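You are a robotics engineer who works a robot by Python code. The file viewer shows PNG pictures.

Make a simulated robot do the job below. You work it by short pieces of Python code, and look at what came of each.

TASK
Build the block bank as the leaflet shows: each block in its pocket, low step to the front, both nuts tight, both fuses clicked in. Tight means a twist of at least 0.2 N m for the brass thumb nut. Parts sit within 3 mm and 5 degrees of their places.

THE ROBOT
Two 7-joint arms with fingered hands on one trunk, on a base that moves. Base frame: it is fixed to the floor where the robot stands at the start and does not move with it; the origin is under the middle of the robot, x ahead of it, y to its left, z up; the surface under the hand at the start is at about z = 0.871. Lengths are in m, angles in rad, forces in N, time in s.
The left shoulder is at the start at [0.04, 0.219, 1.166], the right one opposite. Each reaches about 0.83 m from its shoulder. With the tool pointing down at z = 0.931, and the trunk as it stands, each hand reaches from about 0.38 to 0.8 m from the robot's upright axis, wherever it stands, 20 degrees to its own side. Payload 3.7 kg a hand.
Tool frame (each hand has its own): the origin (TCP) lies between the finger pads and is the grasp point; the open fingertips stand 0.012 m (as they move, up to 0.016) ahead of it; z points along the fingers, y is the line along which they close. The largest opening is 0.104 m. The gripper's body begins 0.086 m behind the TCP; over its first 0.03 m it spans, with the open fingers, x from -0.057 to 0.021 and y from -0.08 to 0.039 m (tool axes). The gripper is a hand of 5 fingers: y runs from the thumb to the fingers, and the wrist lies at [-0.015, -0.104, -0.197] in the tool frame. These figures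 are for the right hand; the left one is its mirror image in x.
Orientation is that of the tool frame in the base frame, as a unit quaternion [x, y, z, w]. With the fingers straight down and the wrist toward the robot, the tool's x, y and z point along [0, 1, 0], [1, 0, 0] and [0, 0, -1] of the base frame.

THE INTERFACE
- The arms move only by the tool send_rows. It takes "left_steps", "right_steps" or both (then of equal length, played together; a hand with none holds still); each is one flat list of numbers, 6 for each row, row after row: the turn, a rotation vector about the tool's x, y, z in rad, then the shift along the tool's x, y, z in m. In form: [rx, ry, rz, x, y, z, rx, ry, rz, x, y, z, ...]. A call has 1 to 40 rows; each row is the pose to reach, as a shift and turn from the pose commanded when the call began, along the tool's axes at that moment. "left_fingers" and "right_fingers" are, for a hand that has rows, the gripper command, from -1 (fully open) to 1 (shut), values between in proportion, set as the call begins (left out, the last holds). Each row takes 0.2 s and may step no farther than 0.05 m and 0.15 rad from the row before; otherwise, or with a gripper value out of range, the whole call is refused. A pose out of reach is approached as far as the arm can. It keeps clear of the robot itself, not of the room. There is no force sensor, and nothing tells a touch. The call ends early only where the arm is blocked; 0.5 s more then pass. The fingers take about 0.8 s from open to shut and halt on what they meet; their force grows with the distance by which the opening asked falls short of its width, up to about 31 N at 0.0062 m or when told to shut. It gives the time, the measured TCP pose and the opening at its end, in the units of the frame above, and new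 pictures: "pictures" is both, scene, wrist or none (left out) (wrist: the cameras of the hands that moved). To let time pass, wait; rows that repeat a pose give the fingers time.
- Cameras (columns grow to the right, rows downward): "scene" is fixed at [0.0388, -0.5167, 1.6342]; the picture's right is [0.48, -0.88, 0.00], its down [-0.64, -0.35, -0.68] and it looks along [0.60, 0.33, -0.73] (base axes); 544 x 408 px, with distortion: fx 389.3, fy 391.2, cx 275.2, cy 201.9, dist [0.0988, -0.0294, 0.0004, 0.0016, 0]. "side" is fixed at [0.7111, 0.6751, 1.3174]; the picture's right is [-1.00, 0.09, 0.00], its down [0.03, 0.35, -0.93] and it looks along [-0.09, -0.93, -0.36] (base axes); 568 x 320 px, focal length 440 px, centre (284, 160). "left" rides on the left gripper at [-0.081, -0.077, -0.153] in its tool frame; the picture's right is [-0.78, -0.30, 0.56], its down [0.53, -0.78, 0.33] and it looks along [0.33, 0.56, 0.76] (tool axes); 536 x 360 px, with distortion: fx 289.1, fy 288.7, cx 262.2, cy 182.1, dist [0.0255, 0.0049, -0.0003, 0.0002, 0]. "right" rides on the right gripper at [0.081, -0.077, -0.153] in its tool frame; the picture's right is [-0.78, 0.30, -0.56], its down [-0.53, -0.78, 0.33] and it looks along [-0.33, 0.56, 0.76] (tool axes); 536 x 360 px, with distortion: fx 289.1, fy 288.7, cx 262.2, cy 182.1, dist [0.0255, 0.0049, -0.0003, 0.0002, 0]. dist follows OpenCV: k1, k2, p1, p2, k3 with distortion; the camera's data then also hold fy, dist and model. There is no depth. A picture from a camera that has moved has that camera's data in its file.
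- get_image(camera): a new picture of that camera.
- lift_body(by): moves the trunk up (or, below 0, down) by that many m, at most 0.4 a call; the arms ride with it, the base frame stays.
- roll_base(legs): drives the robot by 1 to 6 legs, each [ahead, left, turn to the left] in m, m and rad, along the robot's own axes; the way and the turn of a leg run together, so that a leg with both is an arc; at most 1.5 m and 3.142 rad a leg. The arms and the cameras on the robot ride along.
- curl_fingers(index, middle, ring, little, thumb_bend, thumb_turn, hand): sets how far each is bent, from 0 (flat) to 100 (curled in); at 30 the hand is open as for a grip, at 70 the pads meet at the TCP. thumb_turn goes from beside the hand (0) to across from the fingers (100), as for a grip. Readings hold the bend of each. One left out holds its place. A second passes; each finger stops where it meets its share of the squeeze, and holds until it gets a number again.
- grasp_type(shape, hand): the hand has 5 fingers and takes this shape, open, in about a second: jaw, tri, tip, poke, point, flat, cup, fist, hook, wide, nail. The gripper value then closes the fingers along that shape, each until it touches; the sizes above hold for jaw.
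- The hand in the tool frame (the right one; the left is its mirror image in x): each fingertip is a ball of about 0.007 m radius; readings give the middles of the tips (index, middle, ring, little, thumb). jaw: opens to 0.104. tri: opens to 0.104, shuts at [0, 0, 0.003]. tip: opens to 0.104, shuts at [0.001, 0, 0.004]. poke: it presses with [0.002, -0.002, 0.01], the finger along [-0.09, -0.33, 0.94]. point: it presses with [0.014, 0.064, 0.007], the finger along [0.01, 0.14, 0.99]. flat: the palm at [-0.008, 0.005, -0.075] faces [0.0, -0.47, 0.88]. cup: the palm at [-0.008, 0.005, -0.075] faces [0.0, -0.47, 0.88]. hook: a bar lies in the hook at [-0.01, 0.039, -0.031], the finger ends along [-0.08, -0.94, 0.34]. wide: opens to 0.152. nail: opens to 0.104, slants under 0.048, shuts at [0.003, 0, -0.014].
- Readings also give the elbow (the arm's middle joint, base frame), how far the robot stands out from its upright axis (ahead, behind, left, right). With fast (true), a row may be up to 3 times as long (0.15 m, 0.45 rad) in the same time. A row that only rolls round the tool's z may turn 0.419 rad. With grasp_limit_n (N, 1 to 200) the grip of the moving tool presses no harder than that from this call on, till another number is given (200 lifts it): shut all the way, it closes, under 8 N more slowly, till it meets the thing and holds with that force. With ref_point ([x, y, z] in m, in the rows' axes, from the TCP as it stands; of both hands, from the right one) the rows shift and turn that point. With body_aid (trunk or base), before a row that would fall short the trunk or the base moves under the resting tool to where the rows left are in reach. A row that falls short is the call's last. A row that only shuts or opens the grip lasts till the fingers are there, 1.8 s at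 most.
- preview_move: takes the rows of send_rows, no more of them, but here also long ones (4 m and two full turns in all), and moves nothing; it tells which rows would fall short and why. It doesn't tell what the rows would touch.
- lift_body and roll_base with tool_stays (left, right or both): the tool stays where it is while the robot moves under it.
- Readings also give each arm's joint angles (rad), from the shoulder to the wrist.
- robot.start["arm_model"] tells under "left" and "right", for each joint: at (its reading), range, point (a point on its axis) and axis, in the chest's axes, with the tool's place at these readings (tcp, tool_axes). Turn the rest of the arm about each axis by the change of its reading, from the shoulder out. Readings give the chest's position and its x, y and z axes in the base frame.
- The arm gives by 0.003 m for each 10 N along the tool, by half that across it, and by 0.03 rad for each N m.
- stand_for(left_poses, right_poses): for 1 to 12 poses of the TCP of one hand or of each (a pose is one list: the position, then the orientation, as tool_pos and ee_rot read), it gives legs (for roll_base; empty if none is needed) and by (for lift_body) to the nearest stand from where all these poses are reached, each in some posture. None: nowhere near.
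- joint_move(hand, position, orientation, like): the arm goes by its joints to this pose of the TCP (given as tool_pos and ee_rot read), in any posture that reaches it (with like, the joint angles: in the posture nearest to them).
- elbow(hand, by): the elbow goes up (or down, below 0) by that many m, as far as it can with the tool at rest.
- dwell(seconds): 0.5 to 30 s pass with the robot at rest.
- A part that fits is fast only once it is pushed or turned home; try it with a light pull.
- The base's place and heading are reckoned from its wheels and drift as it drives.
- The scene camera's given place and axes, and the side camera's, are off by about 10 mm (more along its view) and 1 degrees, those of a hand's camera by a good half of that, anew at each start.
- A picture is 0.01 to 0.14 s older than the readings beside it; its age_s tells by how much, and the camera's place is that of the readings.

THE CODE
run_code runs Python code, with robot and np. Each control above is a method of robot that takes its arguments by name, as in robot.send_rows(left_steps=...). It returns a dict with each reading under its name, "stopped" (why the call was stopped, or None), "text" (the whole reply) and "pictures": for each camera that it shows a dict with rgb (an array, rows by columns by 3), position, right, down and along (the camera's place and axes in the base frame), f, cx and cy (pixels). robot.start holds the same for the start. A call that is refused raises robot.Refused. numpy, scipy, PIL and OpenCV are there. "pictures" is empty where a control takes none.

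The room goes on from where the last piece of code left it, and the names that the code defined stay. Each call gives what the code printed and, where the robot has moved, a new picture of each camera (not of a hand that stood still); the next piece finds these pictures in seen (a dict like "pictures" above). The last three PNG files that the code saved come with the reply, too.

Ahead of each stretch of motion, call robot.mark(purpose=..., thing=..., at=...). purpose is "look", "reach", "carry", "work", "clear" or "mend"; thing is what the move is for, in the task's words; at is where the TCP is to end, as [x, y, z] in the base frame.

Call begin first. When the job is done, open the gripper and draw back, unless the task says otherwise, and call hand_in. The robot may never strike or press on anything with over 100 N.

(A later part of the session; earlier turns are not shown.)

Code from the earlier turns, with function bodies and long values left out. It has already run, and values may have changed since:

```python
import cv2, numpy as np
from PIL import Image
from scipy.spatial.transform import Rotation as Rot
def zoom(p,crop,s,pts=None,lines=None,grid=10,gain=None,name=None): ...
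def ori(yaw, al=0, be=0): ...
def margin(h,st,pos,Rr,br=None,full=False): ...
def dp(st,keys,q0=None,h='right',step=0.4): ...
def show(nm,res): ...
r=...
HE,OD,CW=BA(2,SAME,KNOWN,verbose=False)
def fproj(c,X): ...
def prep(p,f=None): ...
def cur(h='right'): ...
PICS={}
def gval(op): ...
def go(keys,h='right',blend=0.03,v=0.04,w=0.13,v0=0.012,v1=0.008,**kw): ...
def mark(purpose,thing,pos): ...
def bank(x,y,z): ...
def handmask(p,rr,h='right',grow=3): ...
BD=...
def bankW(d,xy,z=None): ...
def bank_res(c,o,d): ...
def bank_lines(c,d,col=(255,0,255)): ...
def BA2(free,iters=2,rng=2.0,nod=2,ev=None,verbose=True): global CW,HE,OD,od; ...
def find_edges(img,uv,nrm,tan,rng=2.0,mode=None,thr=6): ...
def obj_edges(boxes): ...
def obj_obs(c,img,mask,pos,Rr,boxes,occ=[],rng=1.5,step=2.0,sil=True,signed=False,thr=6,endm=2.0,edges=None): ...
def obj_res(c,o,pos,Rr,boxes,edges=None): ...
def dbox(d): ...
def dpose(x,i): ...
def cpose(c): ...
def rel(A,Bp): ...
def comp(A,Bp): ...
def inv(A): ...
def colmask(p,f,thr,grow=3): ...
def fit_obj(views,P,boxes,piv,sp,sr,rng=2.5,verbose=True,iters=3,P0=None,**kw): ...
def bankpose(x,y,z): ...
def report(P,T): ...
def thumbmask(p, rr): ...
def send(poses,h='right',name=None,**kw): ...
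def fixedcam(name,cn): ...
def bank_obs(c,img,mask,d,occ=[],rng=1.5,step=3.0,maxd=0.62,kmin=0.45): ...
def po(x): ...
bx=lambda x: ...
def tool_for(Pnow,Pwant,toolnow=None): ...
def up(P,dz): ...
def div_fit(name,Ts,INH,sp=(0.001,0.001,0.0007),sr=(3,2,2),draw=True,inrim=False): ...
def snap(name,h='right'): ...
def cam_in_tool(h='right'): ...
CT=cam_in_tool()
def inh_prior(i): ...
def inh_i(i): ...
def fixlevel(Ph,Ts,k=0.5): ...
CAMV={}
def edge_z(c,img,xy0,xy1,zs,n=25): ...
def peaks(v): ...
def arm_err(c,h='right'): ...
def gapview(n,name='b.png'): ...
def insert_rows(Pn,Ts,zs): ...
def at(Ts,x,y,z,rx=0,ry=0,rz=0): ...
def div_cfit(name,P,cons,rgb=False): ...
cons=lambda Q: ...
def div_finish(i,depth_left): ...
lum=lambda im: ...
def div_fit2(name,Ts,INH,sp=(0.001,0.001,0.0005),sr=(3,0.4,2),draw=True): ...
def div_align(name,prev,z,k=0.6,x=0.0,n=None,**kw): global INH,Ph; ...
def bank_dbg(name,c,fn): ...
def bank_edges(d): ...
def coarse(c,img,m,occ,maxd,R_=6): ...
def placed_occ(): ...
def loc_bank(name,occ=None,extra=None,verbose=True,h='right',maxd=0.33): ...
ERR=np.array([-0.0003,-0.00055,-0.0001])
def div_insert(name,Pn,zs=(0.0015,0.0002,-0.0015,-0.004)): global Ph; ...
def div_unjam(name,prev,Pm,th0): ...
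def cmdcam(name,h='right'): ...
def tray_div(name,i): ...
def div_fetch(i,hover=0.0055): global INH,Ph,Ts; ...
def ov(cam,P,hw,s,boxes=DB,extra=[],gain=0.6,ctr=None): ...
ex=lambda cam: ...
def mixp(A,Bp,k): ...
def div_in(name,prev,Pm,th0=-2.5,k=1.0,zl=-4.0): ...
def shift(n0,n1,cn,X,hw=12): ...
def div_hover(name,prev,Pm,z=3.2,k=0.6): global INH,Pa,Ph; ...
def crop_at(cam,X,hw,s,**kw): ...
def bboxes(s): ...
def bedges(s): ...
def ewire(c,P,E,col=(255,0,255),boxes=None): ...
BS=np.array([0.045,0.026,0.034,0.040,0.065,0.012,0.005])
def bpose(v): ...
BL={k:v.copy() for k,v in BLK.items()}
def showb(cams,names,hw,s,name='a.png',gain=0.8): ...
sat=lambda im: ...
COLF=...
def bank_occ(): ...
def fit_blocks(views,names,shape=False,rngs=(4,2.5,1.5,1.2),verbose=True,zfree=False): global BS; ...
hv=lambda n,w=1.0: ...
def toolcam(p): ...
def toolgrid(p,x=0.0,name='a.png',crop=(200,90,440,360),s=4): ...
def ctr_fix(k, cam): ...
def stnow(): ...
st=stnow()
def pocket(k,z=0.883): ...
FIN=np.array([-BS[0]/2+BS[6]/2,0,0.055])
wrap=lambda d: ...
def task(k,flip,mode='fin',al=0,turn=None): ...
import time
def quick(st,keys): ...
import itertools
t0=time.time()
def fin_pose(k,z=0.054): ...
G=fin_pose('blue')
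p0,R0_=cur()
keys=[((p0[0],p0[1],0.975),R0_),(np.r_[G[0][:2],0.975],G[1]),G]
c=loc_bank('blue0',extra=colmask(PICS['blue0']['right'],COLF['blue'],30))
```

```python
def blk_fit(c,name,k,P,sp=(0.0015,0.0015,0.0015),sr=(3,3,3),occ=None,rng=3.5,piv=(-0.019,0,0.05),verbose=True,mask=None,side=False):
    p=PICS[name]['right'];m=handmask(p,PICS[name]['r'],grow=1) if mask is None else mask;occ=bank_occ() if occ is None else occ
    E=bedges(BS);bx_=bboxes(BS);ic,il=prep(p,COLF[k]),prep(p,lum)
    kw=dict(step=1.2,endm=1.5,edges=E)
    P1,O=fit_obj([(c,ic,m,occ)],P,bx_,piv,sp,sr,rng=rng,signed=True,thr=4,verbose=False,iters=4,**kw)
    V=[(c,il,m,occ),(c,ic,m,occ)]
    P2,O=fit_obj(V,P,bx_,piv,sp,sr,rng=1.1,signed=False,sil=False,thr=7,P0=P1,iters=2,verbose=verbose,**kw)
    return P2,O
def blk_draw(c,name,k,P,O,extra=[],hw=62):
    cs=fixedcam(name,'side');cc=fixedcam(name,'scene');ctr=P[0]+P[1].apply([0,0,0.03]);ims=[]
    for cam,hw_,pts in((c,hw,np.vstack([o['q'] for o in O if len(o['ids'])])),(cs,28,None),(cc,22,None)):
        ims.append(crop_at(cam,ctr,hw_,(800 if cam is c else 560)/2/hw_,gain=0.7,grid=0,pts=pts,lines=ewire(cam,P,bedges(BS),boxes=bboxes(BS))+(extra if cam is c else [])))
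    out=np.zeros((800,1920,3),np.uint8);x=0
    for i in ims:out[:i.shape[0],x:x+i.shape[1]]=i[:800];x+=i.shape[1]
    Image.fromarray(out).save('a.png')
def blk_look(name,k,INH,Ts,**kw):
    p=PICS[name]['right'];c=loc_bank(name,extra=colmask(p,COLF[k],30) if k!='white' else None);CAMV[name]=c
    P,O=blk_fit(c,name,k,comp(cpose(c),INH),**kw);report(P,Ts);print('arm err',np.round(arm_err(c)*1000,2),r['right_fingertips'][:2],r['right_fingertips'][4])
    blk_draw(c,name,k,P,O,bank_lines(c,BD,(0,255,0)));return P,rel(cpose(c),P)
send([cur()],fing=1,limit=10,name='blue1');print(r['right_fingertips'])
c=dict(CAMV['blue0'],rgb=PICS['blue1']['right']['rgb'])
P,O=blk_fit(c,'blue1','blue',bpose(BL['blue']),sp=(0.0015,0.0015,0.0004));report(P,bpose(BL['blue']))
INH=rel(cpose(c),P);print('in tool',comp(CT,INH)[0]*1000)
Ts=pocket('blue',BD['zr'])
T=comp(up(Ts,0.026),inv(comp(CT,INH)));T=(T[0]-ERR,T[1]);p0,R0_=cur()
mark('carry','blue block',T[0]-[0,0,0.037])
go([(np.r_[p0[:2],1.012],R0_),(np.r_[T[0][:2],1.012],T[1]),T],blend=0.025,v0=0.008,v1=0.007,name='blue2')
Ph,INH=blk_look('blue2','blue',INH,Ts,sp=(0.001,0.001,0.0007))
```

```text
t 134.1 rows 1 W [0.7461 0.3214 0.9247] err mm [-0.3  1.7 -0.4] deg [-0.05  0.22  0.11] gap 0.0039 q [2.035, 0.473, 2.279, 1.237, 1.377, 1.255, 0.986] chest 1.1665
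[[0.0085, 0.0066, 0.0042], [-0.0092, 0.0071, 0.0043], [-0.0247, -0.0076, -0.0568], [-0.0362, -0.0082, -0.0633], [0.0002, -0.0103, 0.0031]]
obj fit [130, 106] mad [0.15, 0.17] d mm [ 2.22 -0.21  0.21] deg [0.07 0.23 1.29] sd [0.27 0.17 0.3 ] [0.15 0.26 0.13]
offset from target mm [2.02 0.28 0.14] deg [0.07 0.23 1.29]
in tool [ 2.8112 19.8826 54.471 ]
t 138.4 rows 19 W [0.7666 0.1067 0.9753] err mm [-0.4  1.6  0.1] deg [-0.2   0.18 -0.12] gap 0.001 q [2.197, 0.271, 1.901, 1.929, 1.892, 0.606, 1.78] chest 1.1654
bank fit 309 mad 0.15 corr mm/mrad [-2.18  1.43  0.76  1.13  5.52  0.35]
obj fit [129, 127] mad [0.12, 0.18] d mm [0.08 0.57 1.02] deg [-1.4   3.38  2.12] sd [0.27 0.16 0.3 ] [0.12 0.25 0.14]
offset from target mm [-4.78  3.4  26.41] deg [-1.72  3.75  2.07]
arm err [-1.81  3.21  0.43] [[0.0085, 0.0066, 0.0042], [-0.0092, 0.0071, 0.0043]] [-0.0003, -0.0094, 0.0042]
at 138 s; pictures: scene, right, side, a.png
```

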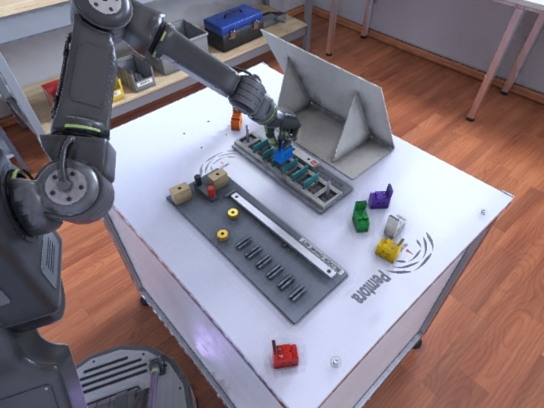

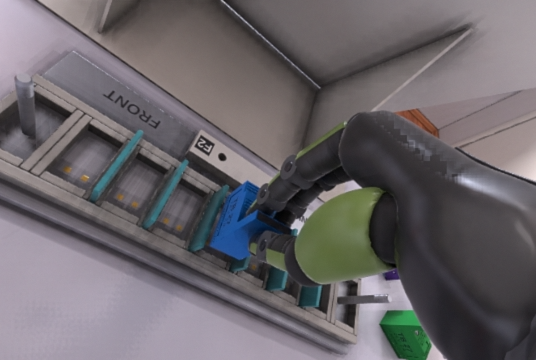

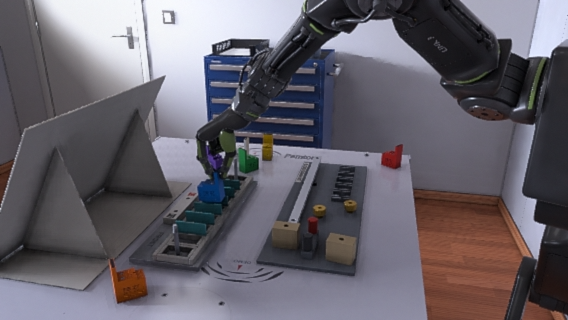

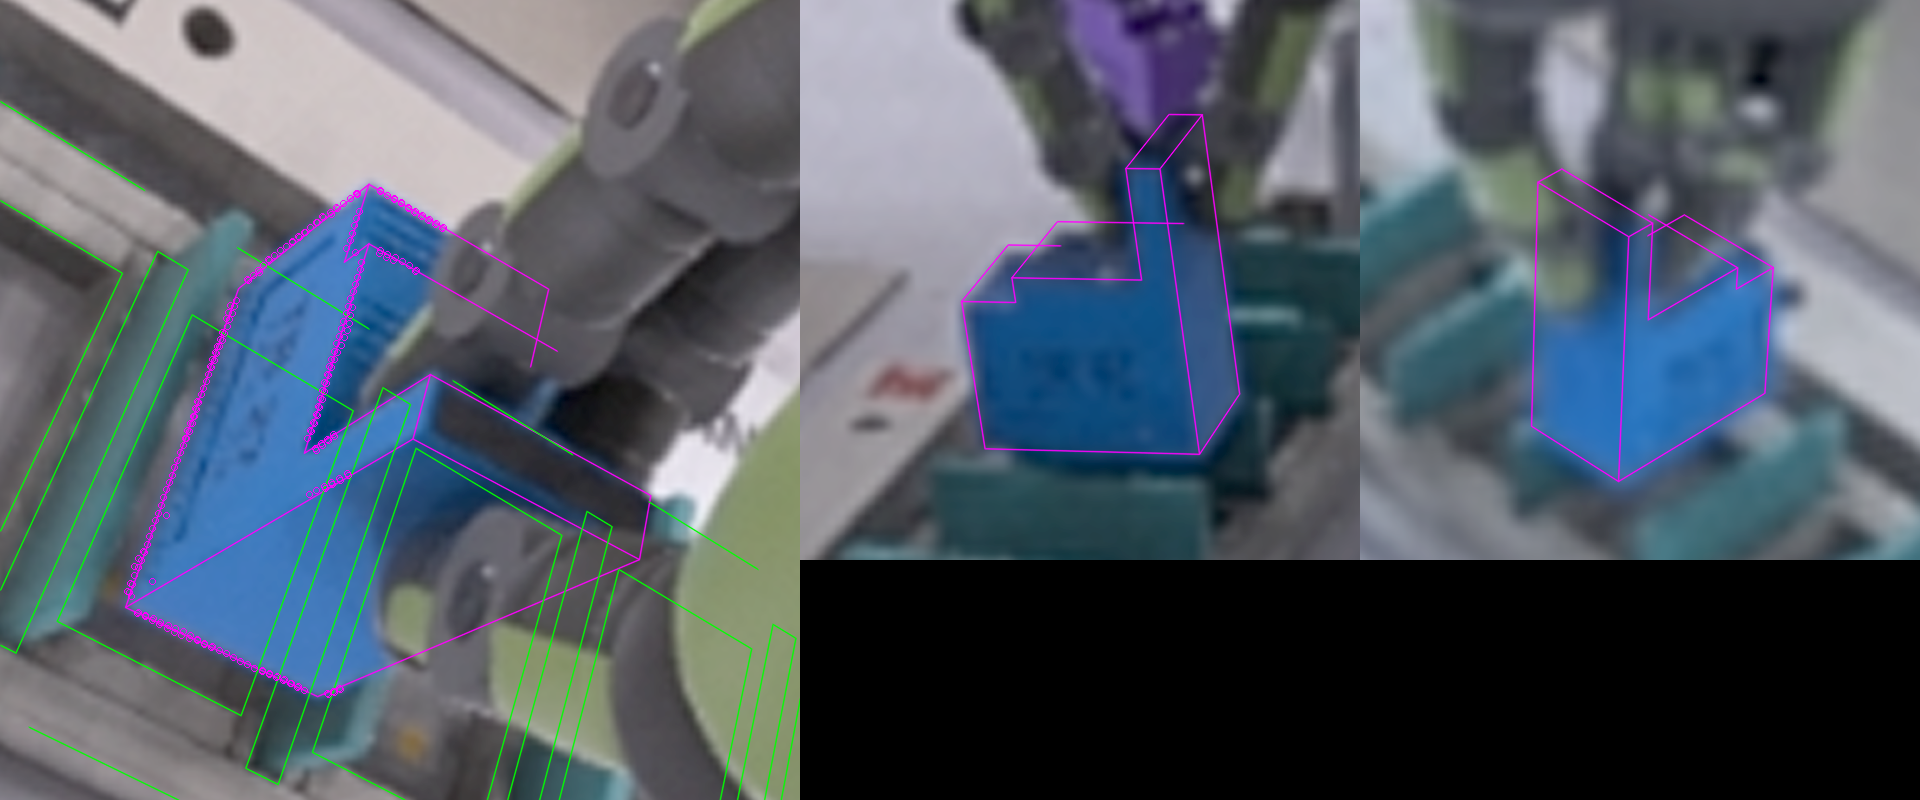

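```python
c=CAMV['blue2'];u,v=fproj(c,np.array([Ph[0]+Ph[1].apply([0,0,0.03])]))[0].astype(int);sc=800/124
def polymask(polys,org,sc,grow=1):
    m=np.zeros((360,536),np.uint8)
    for pl in polys:cv2.fillPoly(m,[np.round(np.array(pl)/sc+org-0.5).astype(np.int32)],1)
    return cv2.dilate(m,np.ones((2*grow+1,2*grow+1),np.uint8))
mFIN=polymask([[(365,390),(380,355),(430,305),(437,230),(480,200),(505,200),(590,120),(600,40),(1400,-400),(1400,330),(740,420),(650,450),(600,460),(470,385),(430,365),(400,385)],
               [(385,570),(450,525),(500,510),(600,540),(660,545),(700,480),(800,360),(1400,300),(1400,1100),(430,720),(380,640)]],np.array([u-62,v-62]),sc)
P,O=blk_fit(c,'blue2','blue',Ph,sp=(0.002,0.002,0.002),mask=mFIN,rng=1.5);report(P,Ts);blk_draw(c,'blue2','blue',P,O)
print('in tool',comp(CT,rel(cpose(c),P))[0]*1000,comp(CT,rel(cpose(c),P))[0]+comp(CT,rel(cpose(c),P))[1].apply([FIN[0],0,0.05]))
```

```text
obj fit [173, 177] mad [0.19, 0.25] d mm [ 1.28 -0.64 -0.04] deg [0.41 1.55 0.47] sd [0.17 0.14 0.28] [0.11 0.08 0.13]
offset from target mm [-4.9   3.25 25.89] deg [-1.32  5.31  2.5 ]
in tool [ 2.5834 16.8833 54.9934] [0.0024 0.0023 0.0035]
at 138 s; pictures: a.png
```

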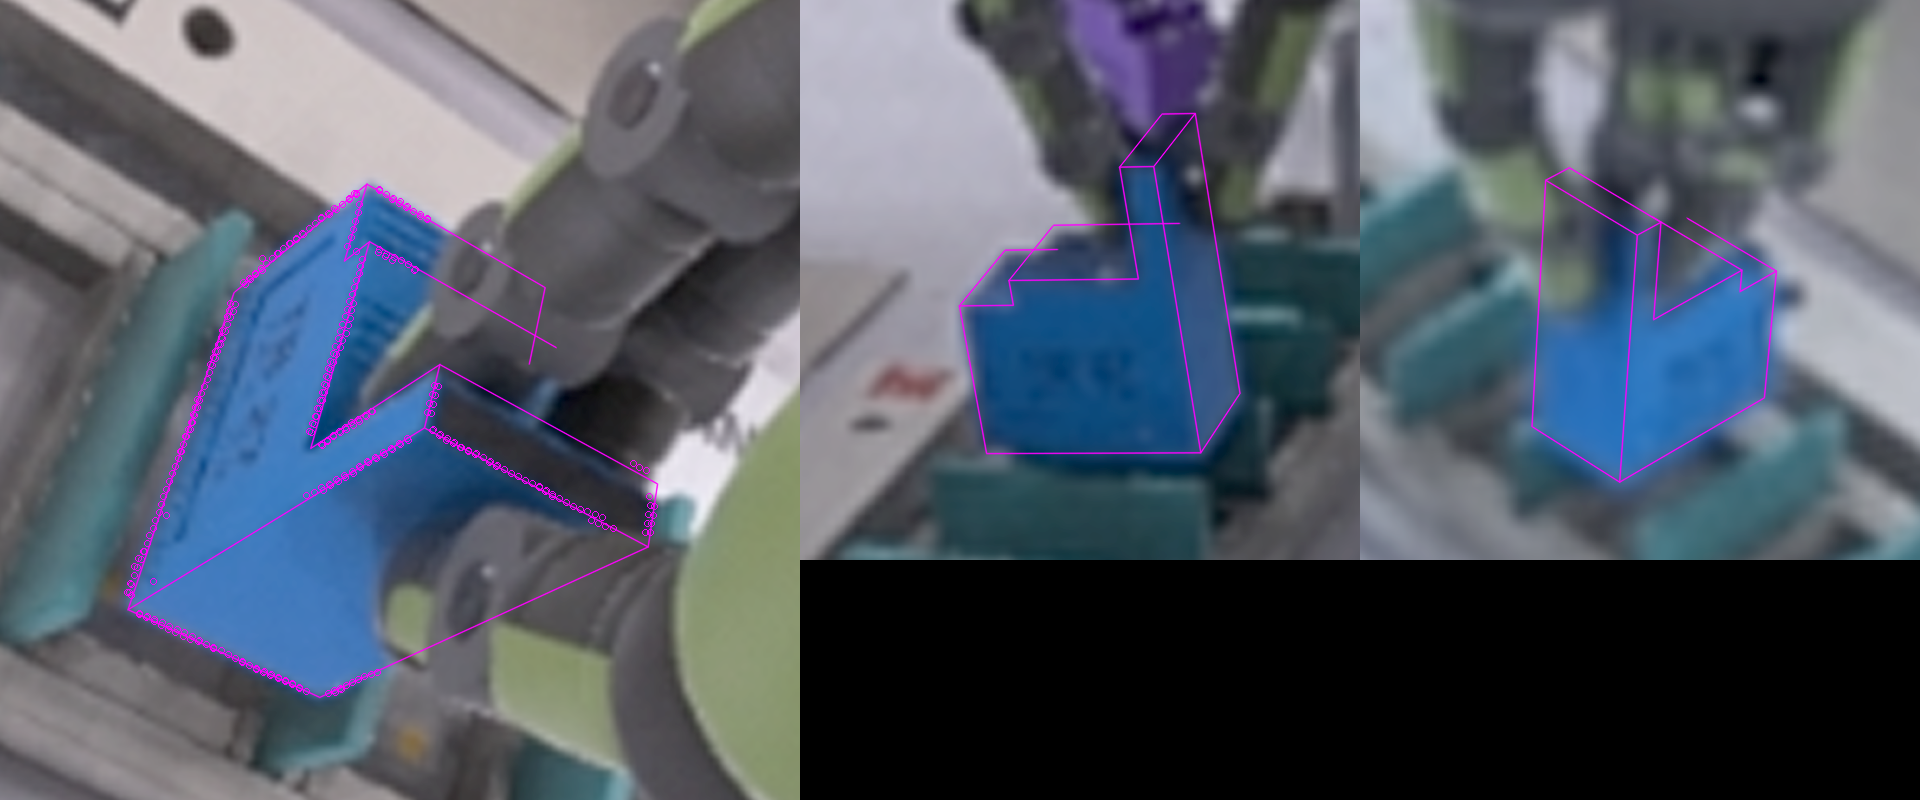

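```python
T1=tool_for(Ph,up(Ts,0.018));T2=tool_for(Ph,up(Ts,0.003))
go([T1,T2],blend=0.004,v=0.012,w=0.06,v0=0.008,v1=0.005,name='blue3')
Ph,INH=blk_look('blue3','blue',INH,Ts,sp=(0.001,0.001,0.0007),sr=(2,2,2),rng=2.5)
```

```text
t 139.5 rows 3 W [0.7681 0.0998 0.951 ] err mm [ 0.1 -1.   0.5] deg [0.02 0.02 0.05] gap 0.001 q [2.121, 0.298, 1.937, 1.976, 2.182, 0.654, 1.597] chest 1.1649
bank fit 338 mad 0.16 corr mm/mrad [-0.2   0.56  2.37  4.15 15.04  1.73]
obj fit [100, 100] mad [0.13, 0.14] d mm [ 0.28 -0.06 -0.03] deg [ 0.36  0.32 -0.28] sd [0.29 0.17 0.27] [0.19 0.28 0.14]
offset from target mm [ 0.87 -1.55  4.34] deg [ 0.82  0.8  -0.15]
arm err [-0.43  1.06  2.02] [[0.0085, 0.0066, 0.0042], [-0.0092, 0.0071, 0.0043]] [-0.0003, -0.0094, 0.0042]
at 139 s; pictures: scene, right, side, a.png
```

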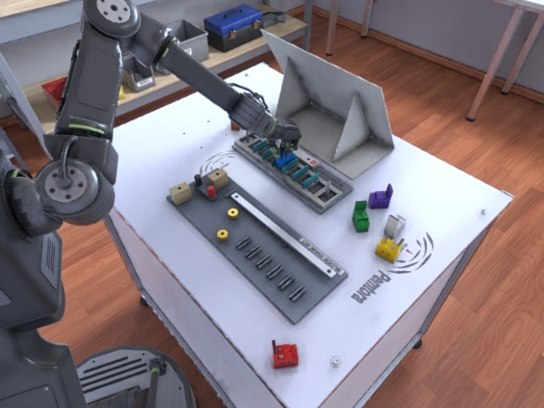

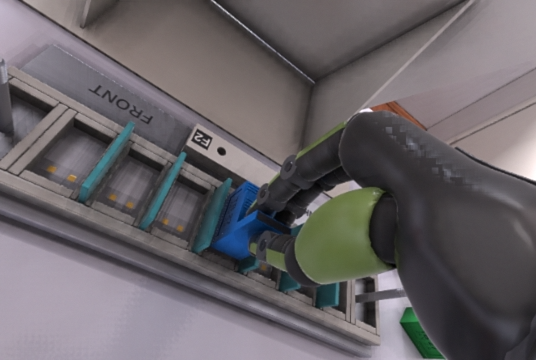

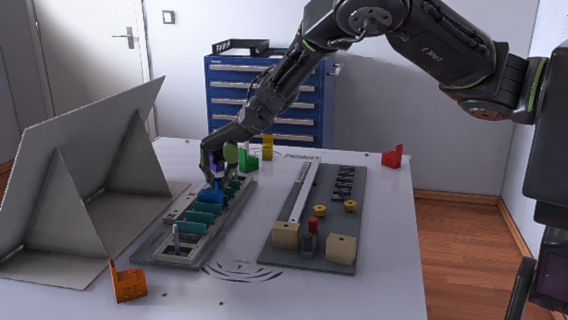

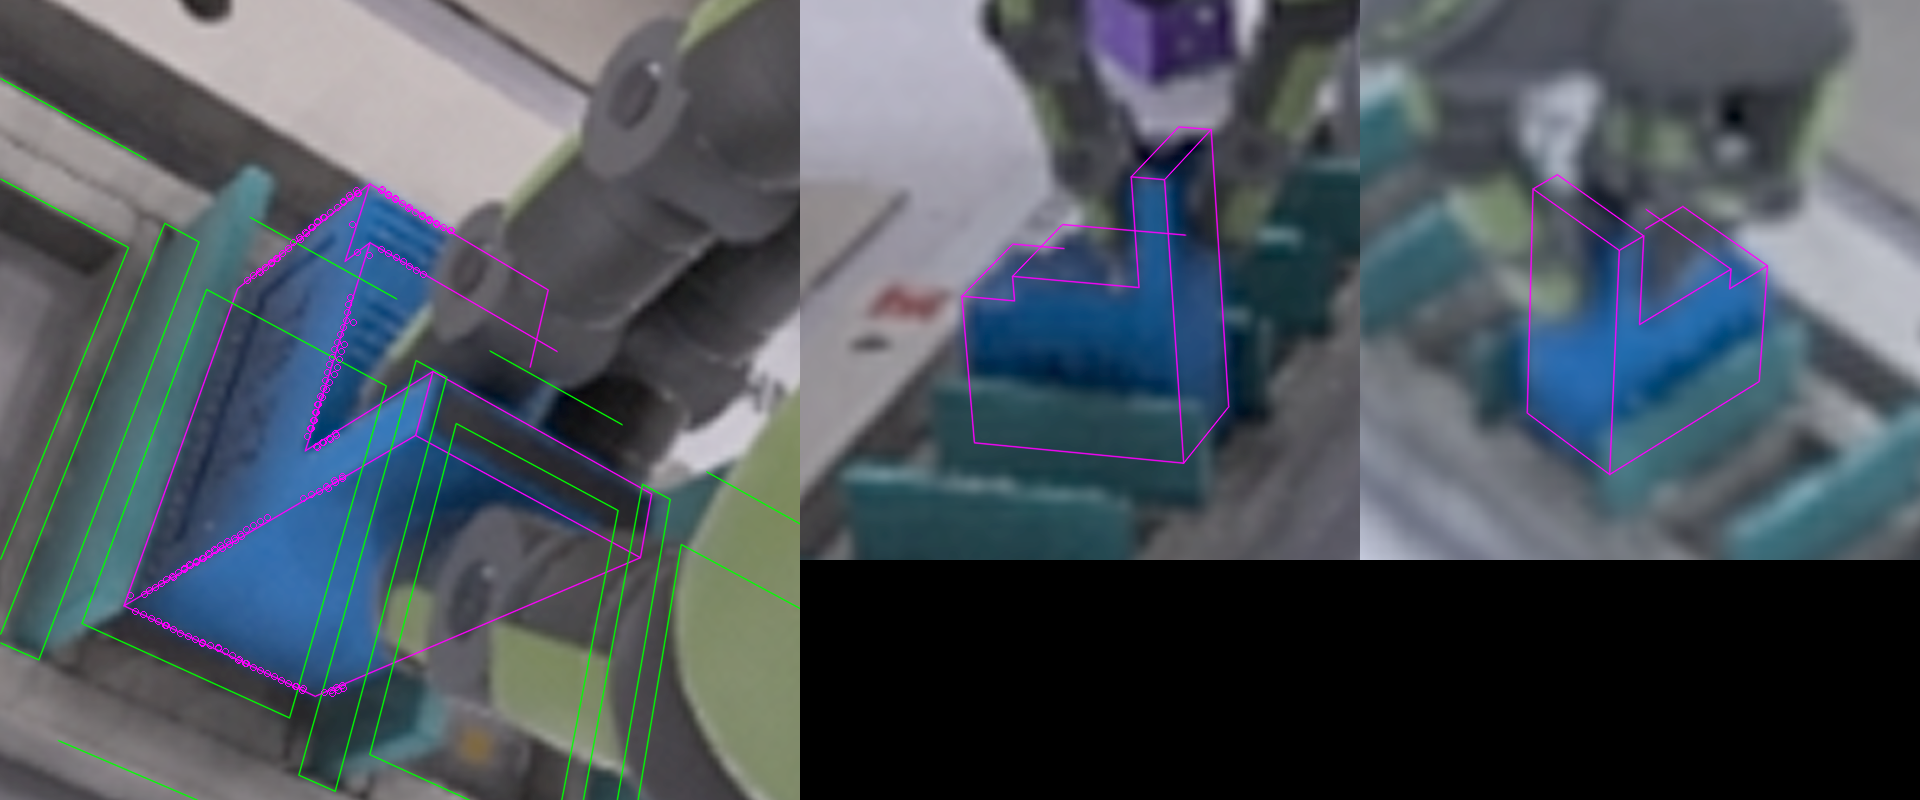

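```python
E0=np.array([-0.001,0.00185,0.0009])
def blk_in(name,prev,k,Ph,Em,kk=0.5,zs=(2.0,0.3,-2,-5),**kw):
    e=arm_err(CAMV[prev]);Pn=(Ph[0]+kk*(Em-e),Ph[1])
    send([tool_for(Pn,up(Ts,z/1000)) for z in zs],name=name)
    return blk_look(name,k,INH,Ts,sp=(0.001,0.001,0.001),sr=(2,2,2),rng=2.5,**kw)
Ph,I2=blk_in('blue4','blue3','blue',Ph,E0)
```

```text
t 140.8 rows 4 W [0.7669 0.1045 0.948 ] err mm [0.1 1.9 6.5] deg [ 0.23 -0.15 -0.23] gap 0.0016 q [2.084, 0.281, 1.948, 1.986, 2.241, 0.667, 1.571] chest 1.165
bank fit 345 mad 0.17 corr mm/mrad [-2.92  1.09  1.34  0.66  8.5   0.77]
obj fit [68, 67] mad [0.3, 0.27] d mm [ 1.33 -0.46  0.76] deg [-1.68  1.92 -0.6 ] sd [0.38 0.25 0.43] [0.61 0.43 0.25]
offset from target mm [-0.67  0.21  0.14] deg [-1.7   1.28 -0.73]
arm err [-1.61  3.88  6.17] [[0.0093, 0.0068, 0.0044], [-0.0101, 0.0086, 0.0031]] [-0.0003, -0.0094, 0.0042]
at 141 s; pictures: scene, right, side, a.png
```

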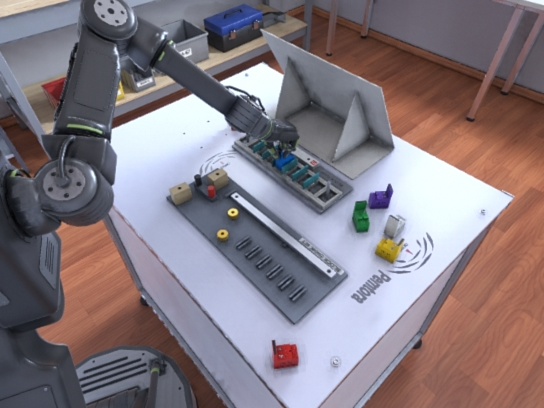

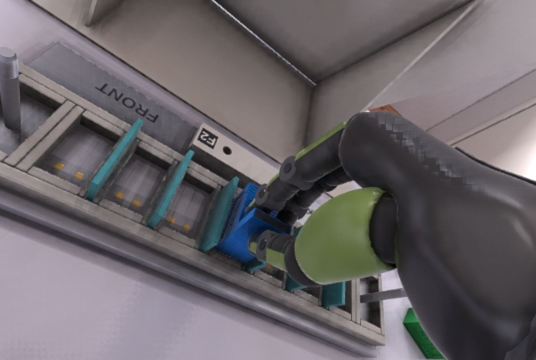

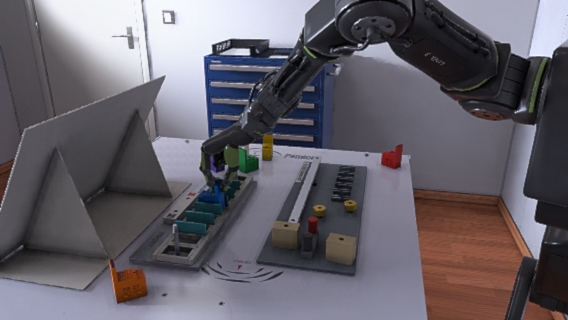

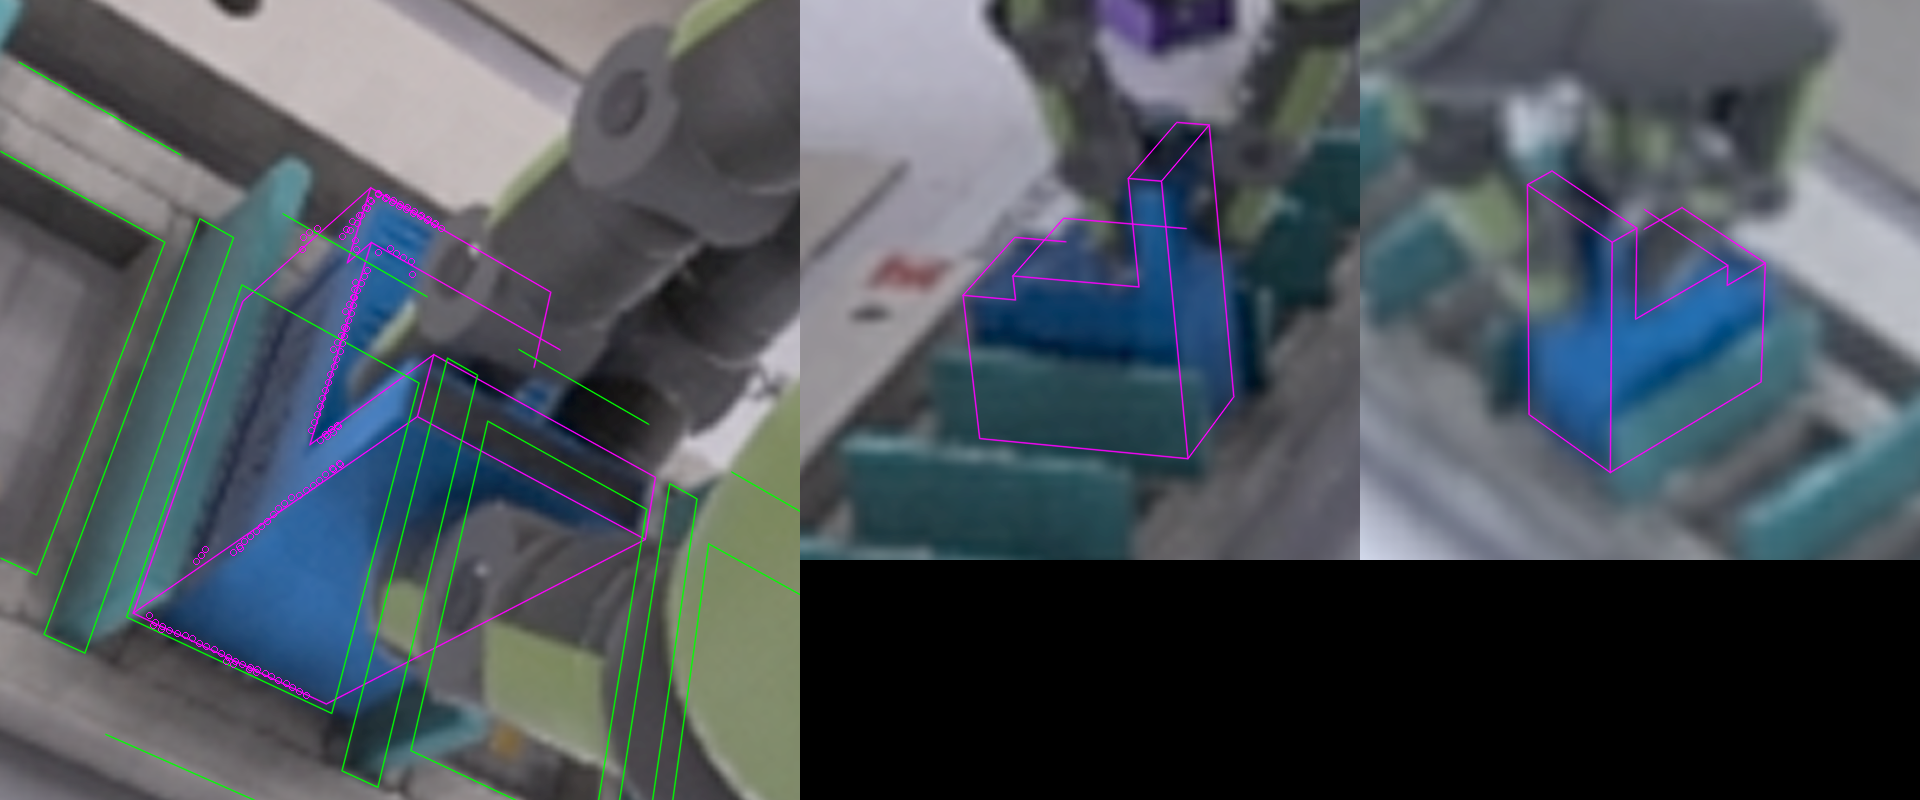

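```python
c=CAMV['blue4'];p=PICS['blue4']['right']
a=np.array(zoom(p,(190,170,290,285),8,gain=0.55));b=np.array(zoom(PICS['blue3']['right'],(190,170,290,285),8,gain=0.55))
Image.fromarray(np.hstack([a,b])).save('a.png')
a=np.array(zoom(PICS['blue4']['side'],(185,165,240,220),14,gain=0.55));b=np.array(zoom(PICS['blue4']['scene'],(265,135,305,180),17,gain=0.7))
Image.fromarray(np.hstack([a[:760],b[:760]])).save('b.png')
```

```text
at 141 s; pictures: a.png, b.png
```

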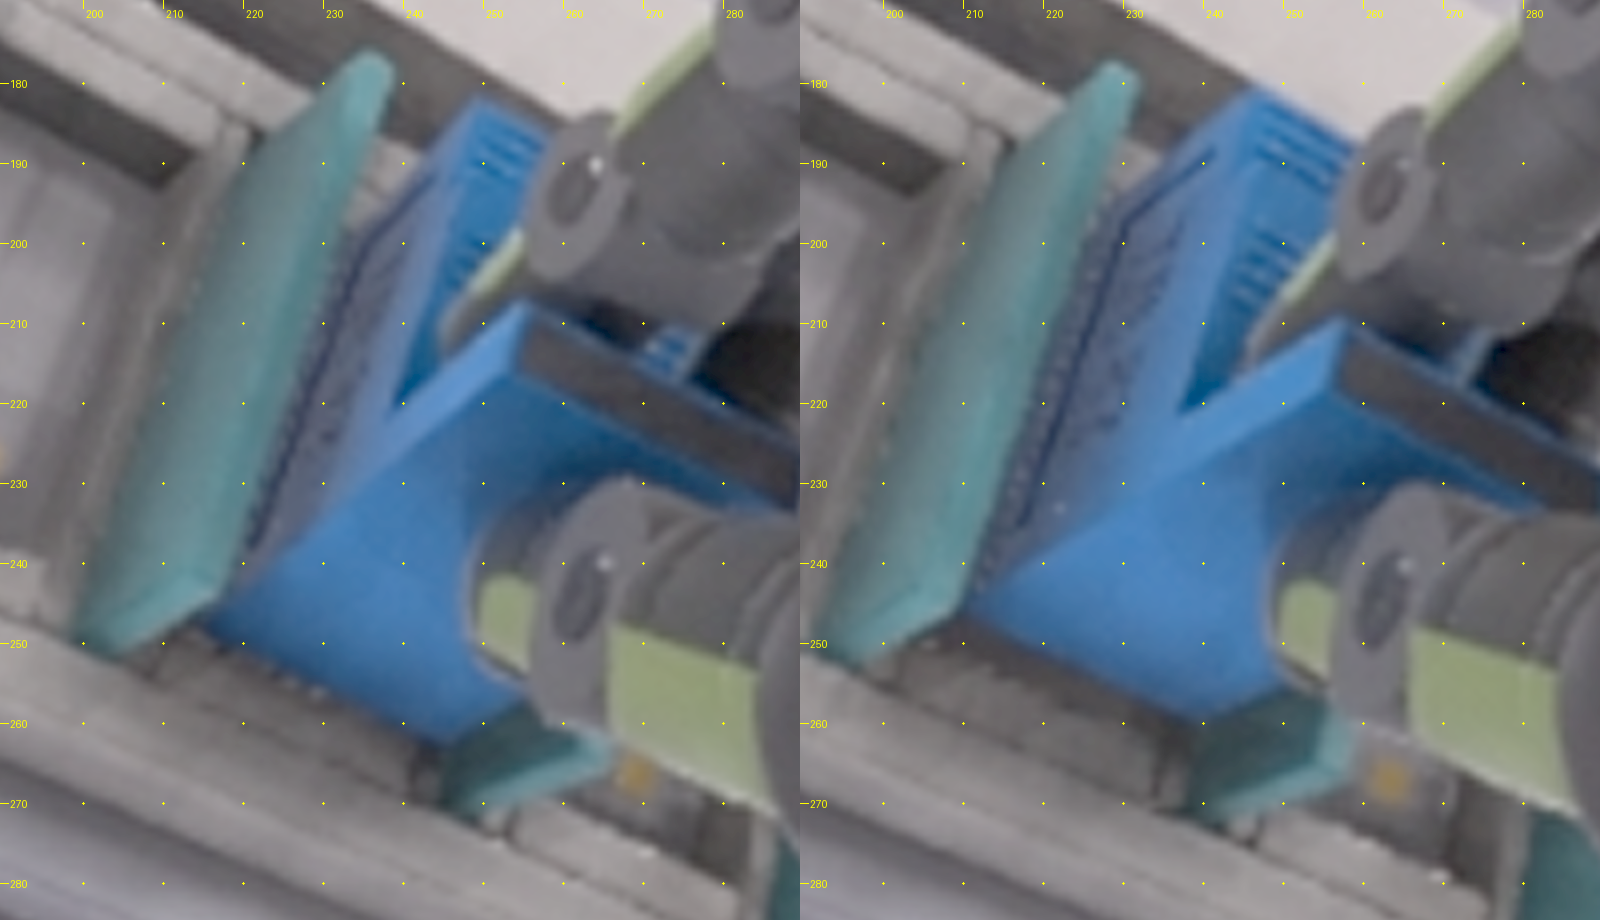

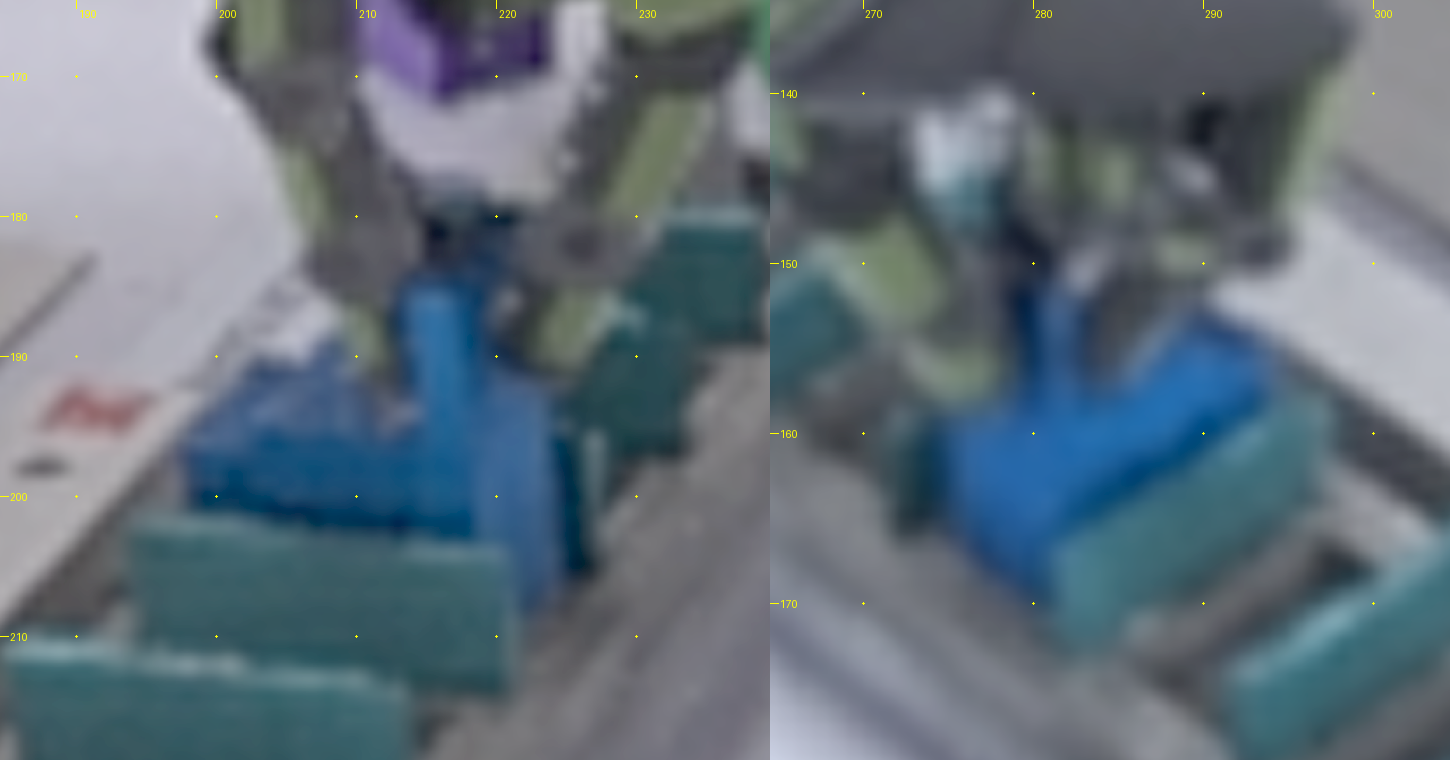

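```python
def blk_edges2(s,mx=0.001,my=0.001):
    E=bedges(s);L,Wd,h1,h2,h3,ls,tf=s
    keep_=~((E[:,0,2]==h3)&(E[:,1,2]==h3));x0,x1,y0,y1=-L/2+mx,-L/2+tf-mx,-Wd/2+my,Wd/2-my;z=h3+0.0005
    return np.vstack([E[keep_],[[[x0,y0,z],[x0,y1,z]],[[x1,y0,z],[x1,y1,z]],[[x0,y0,z],[x1,y0,z]],[[x0,y1,z],[x1,y1,z]]]])
def blk_fit(c,name,k,P,sp=(0.0015,0.0015,0.0015),sr=(3,3,3),occ=None,rng=3.5,piv=(-0.019,0,0.05),verbose=True,mask=None,P0=None,top=True):
    p=PICS[name]['right'];m=handmask(p,PICS[name]['r'],grow=1) if mask is None else mask
    occ=[(o[0],o[1],np.array(o[2])+0.0005,np.array(o[3])-0.0005) for o in bank_occ()] if occ is None else occ
    E=blk_edges2(BS,*INS);bx_=bboxes(BS);ic,il=prep(p,COLF[k]),prep(p,lum)
    kw=dict(step=1.2,endm=1.5,edges=E)
    P1,O=fit_obj([(c,ic,m,occ)],P,bx_,piv,sp,sr,rng=rng,signed=False,sil=False,thr=4,verbose=False,iters=4,P0=P0,**kw)
    V=[(c,il,m,occ),(c,ic,m,occ)]
    P2,O=fit_obj(V,P,bx_,piv,sp,sr,rng=1.1,signed=False,sil=False,thr=7,P0=P1,iters=2,verbose=verbose,**kw)
    return P2,O
for INS in[(0.0005,0.0005),(0.001,0.001),(0.0008,0.0005)]:
    c=CAMV['blue2'];P,O=blk_fit(c,'blue2','blue',comp(cpose(c),INH),sp=(0.002,0.002,0.002),mask=mFIN,rng=1.5);report(P,Ts)
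INS=(0.0008,0.0008)
c=CAMV['blue3'];P,O=blk_fit(c,'blue3','blue',comp(cpose(c),INH),sp=(0.002,0.002,0.002),mask=mFIN,rng=1.5);report(P,Ts)
c=CAMV['blue4'];Pp=comp(cpose(c),INH)
for rx in(-3,-6):
    P0=comp(comp(comp(Pp,(FIN,Rot.identity())),(np.zeros(3),Rot.from_euler('x',rx,degrees=True))),(-FIN,Rot.identity()))
    P,O=blk_fit(c,'blue4','blue',Pp,sp=(0.002,0.002,0.002),sr=(6,4,4),mask=mFIN,rng=2.5,P0=P0);report(P,Ts)
blk_draw(c,'blue4','blue',P,O,bank_lines(c,BD,(0,255,0)))
```

```text
obj fit [175, 178] mad [0.18, 0.17] d mm [ 0.16 -0.1   0.33] deg [-0.22  0.42  0.47] sd [0.17 0.14 0.27] [0.1  0.08 0.12]
offset from target mm [-4.98  3.42 26.48] deg [-1.58  4.49  2.25]
obj fit [172, 180] mad [0.15, 0.17] d mm [-0.2   0.11  0.33] deg [-0.4  -0.03  0.36] sd [0.18 0.14 0.29] [0.1  0.08 0.12]
offset from target mm [-4.95  3.44 26.62] deg [-1.76  4.04  2.15]
obj fit [176, 179] mad [0.17, 0.17] d mm [-0.07  0.02  0.39] deg [-0.29  0.18  0.42] sd [0.17 0.14 0.28] [0.1  0.08 0.12]
offset from target mm [-4.99  3.46 26.62] deg [-1.66  4.25  2.21]
obj fit [179, 171] mad [0.19, 0.17] d mm [-0.08  0.06  0.32] deg [0.06 0.15 0.08] sd [0.18 0.14 0.29] [0.1  0.08 0.11]
offset from target mm [ 0.66 -1.41  4.62] deg [ 0.89  0.95 -0.08]
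obj fit [108, 135] mad [0.16, 0.2] d mm [-0.08  0.84  1.8 ] deg [-6.14  0.89 -1.91] sd [0.23 0.18 0.37] [0.15 0.09 0.12]
offset from target mm [-1.28 -2.81  1.79] deg [-6.15  0.26 -2.06]
obj fit [108, 135] mad [0.16, 0.2] d mm [-0.08  0.84  1.8 ] deg [-6.14  0.89 -1.91] sd [0.23 0.18 0.37] [0.15 0.09 0.12]
offset from target mm [-1.28 -2.81  1.79] deg [-6.15  0.26 -2.06]
at 141 s; pictures: a.png
```

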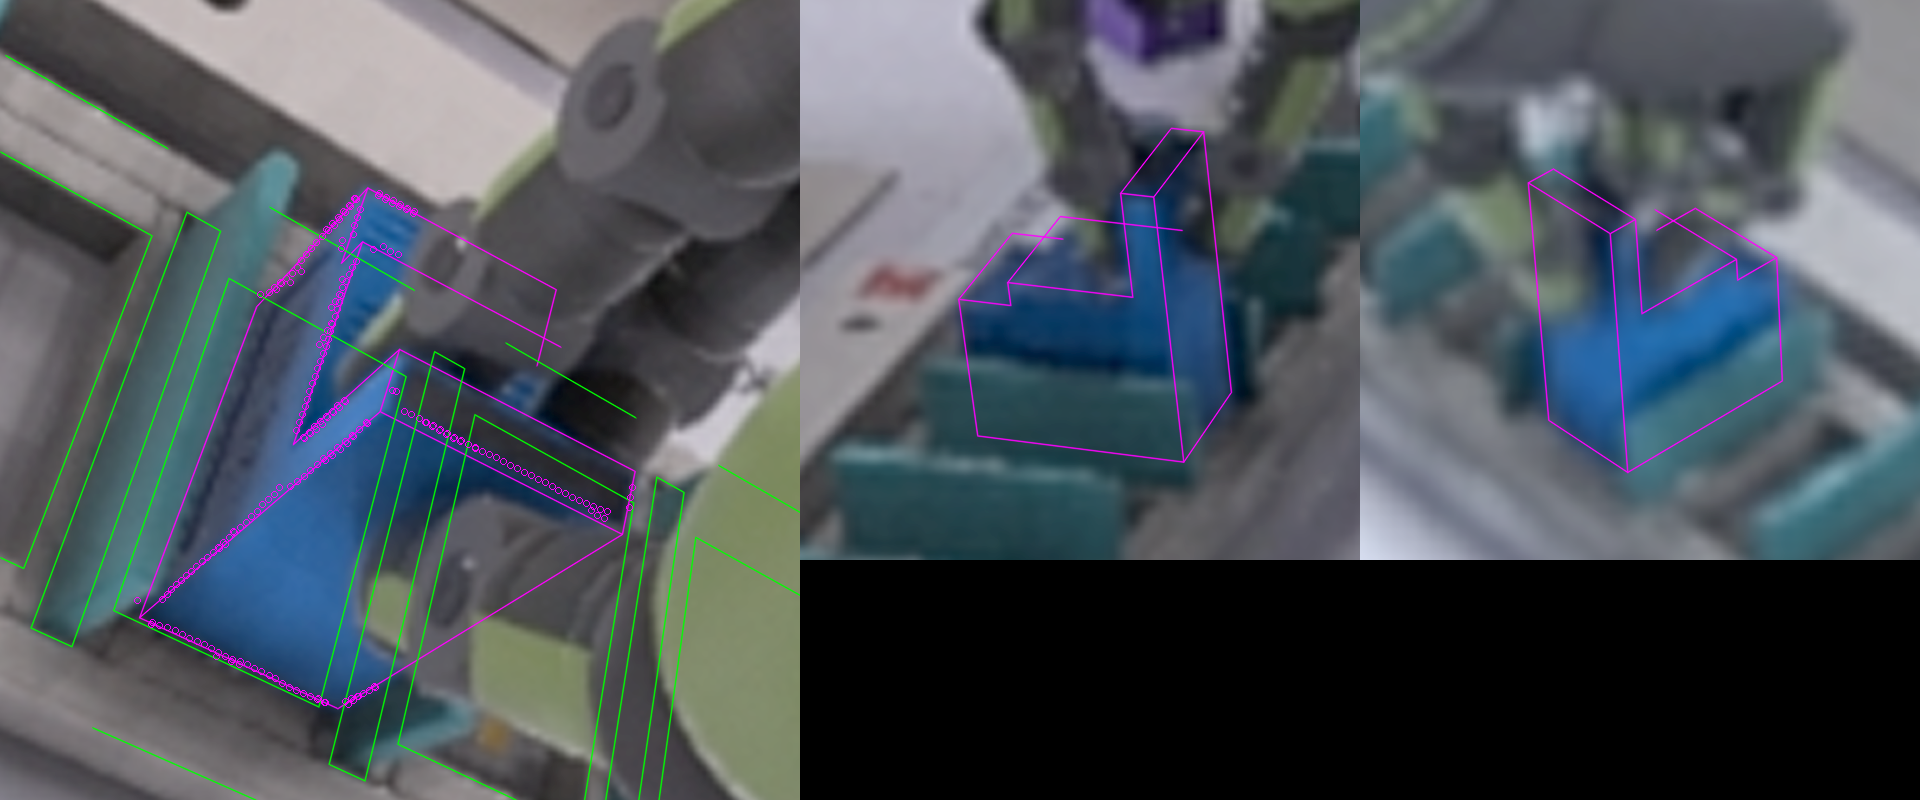

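```python
def blk_fit(c,name,k,P,sp=(0.0015,0.0015,0.0015),sr=(3,3,3),occ=None,rng=3.5,piv=(-0.019,0,0.05),verbose=True,mask=None,P0=None,foot=True):
    p=PICS[name]['right'];m=handmask(p,PICS[name]['r'],grow=1) if mask is None else mask
    occ=[(o[0],o[1],np.array(o[2])+0.0005,np.array(o[3])-0.0005) for o in bank_occ()] if occ is None else occ
    E=blk_edges2(BS,*INS);bx_=bboxes(BS);ic,il=prep(p,COLF[k]),prep(p,lum)
    if not foot:E=E[E[:,:,2].max(1)>0]
    kw=dict(step=1.2,endm=1.5,edges=E)
    P1,O=fit_obj([(c,ic,m,occ)],P,bx_,piv,sp,sr,rng=rng,signed=False,sil=False,thr=4,verbose=False,iters=4,P0=P0,**kw)
    V=[(c,il,m,occ),(c,ic,m,occ)]
    P2,O=fit_obj(V,P,bx_,piv,sp,sr,rng=1.1,signed=False,sil=False,thr=7,P0=P1,iters=2,verbose=verbose,**kw)
    return P2,O
INS=(0.001,0.001)
c=CAMV['blue4'];P4,O=blk_fit(c,'blue4','blue',at(Ts,0,-4,-1.4,-6,0,0),sp=(0.002,0.002,0.002),sr=(6,4,4),mask=mFIN,rng=2.5,foot=False);report(P4,Ts)
blk_draw(c,'blue4','blue',P4,O,bank_lines(c,BD,(0,255,0)))
for n in['blue0','blue1']:
    c=dict(CAMV['blue0'],rgb=PICS[n]['right']['rgb']);P,O=blk_fit(c,n,'blue',bpose(BL['blue']),sp=(0.003,0.003,0.003),mask=mFIN if n=='blue1' else None);report(P,bpose(BL['blue']))
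    I_=comp(CT,rel(cpose(c),P));print('fin in tool',(I_[0]+I_[1].apply([FIN[0],0,0.05]))*1000)
for n,P in[('blue3',Ph),('blue4',P4)]:
    I_=comp(CT,INH if n=='blue3' else rel(cpose(CAMV[n]),P));print(n,'fin in tool',(I_[0]+I_[1].apply([FIN[0],0,0.05]))*1000)
print(CT[0],CT[1].as_matrix().T,HE['right'])
```

```text
obj fit [97, 109] mad [0.14, 0.17] d mm [-1.1   1.75  3.33] deg [-0.19  0.37 -2.08] sd [0.37 0.2  0.56] [0.2  0.15 0.16]
offset from target mm [-1.43 -2.77  1.7 ] deg [-6.19  0.26 -2.1 ]
obj fit [186, 139] mad [0.19, 0.2] d mm [-0.86  0.24  0.47] deg [ 0.27  0.14 -0.24] sd [0.21 0.18 0.39] [0.11 0.08 0.11]
offset from target mm [-0.98  0.4   0.42] deg [ 0.27  0.14 -0.24]
fin in tool [ 2.8234 -2.1939  4.1759]
obj fit [161, 141] mad [0.21, 0.2] d mm [-2.09  2.58  1.18] deg [-1.9  -4.29  0.1 ] sd [0.19 0.16 0.34] [0.14 0.08 0.14]
offset from target mm [1.6  0.99 2.77] deg [-1.9  -4.29  0.1 ]
fin in tool [ 5.1619 -3.4266  3.4753]
blue3 fin in tool [2.8805 1.2427 3.4416]
blue4 fin in tool [3.8252 1.0778 1.7422]
[ 0.0789 -0.0792 -0.1465] [[-0.7796  0.2921 -0.554 ]
 [-0.5341 -0.772   0.3446]
 [-0.3271  0.5645  0.7579]] [-0.0031  0.0049  0.0045  0.011   0.0013  0.0039]
at 141 s; pictures: a.png
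```

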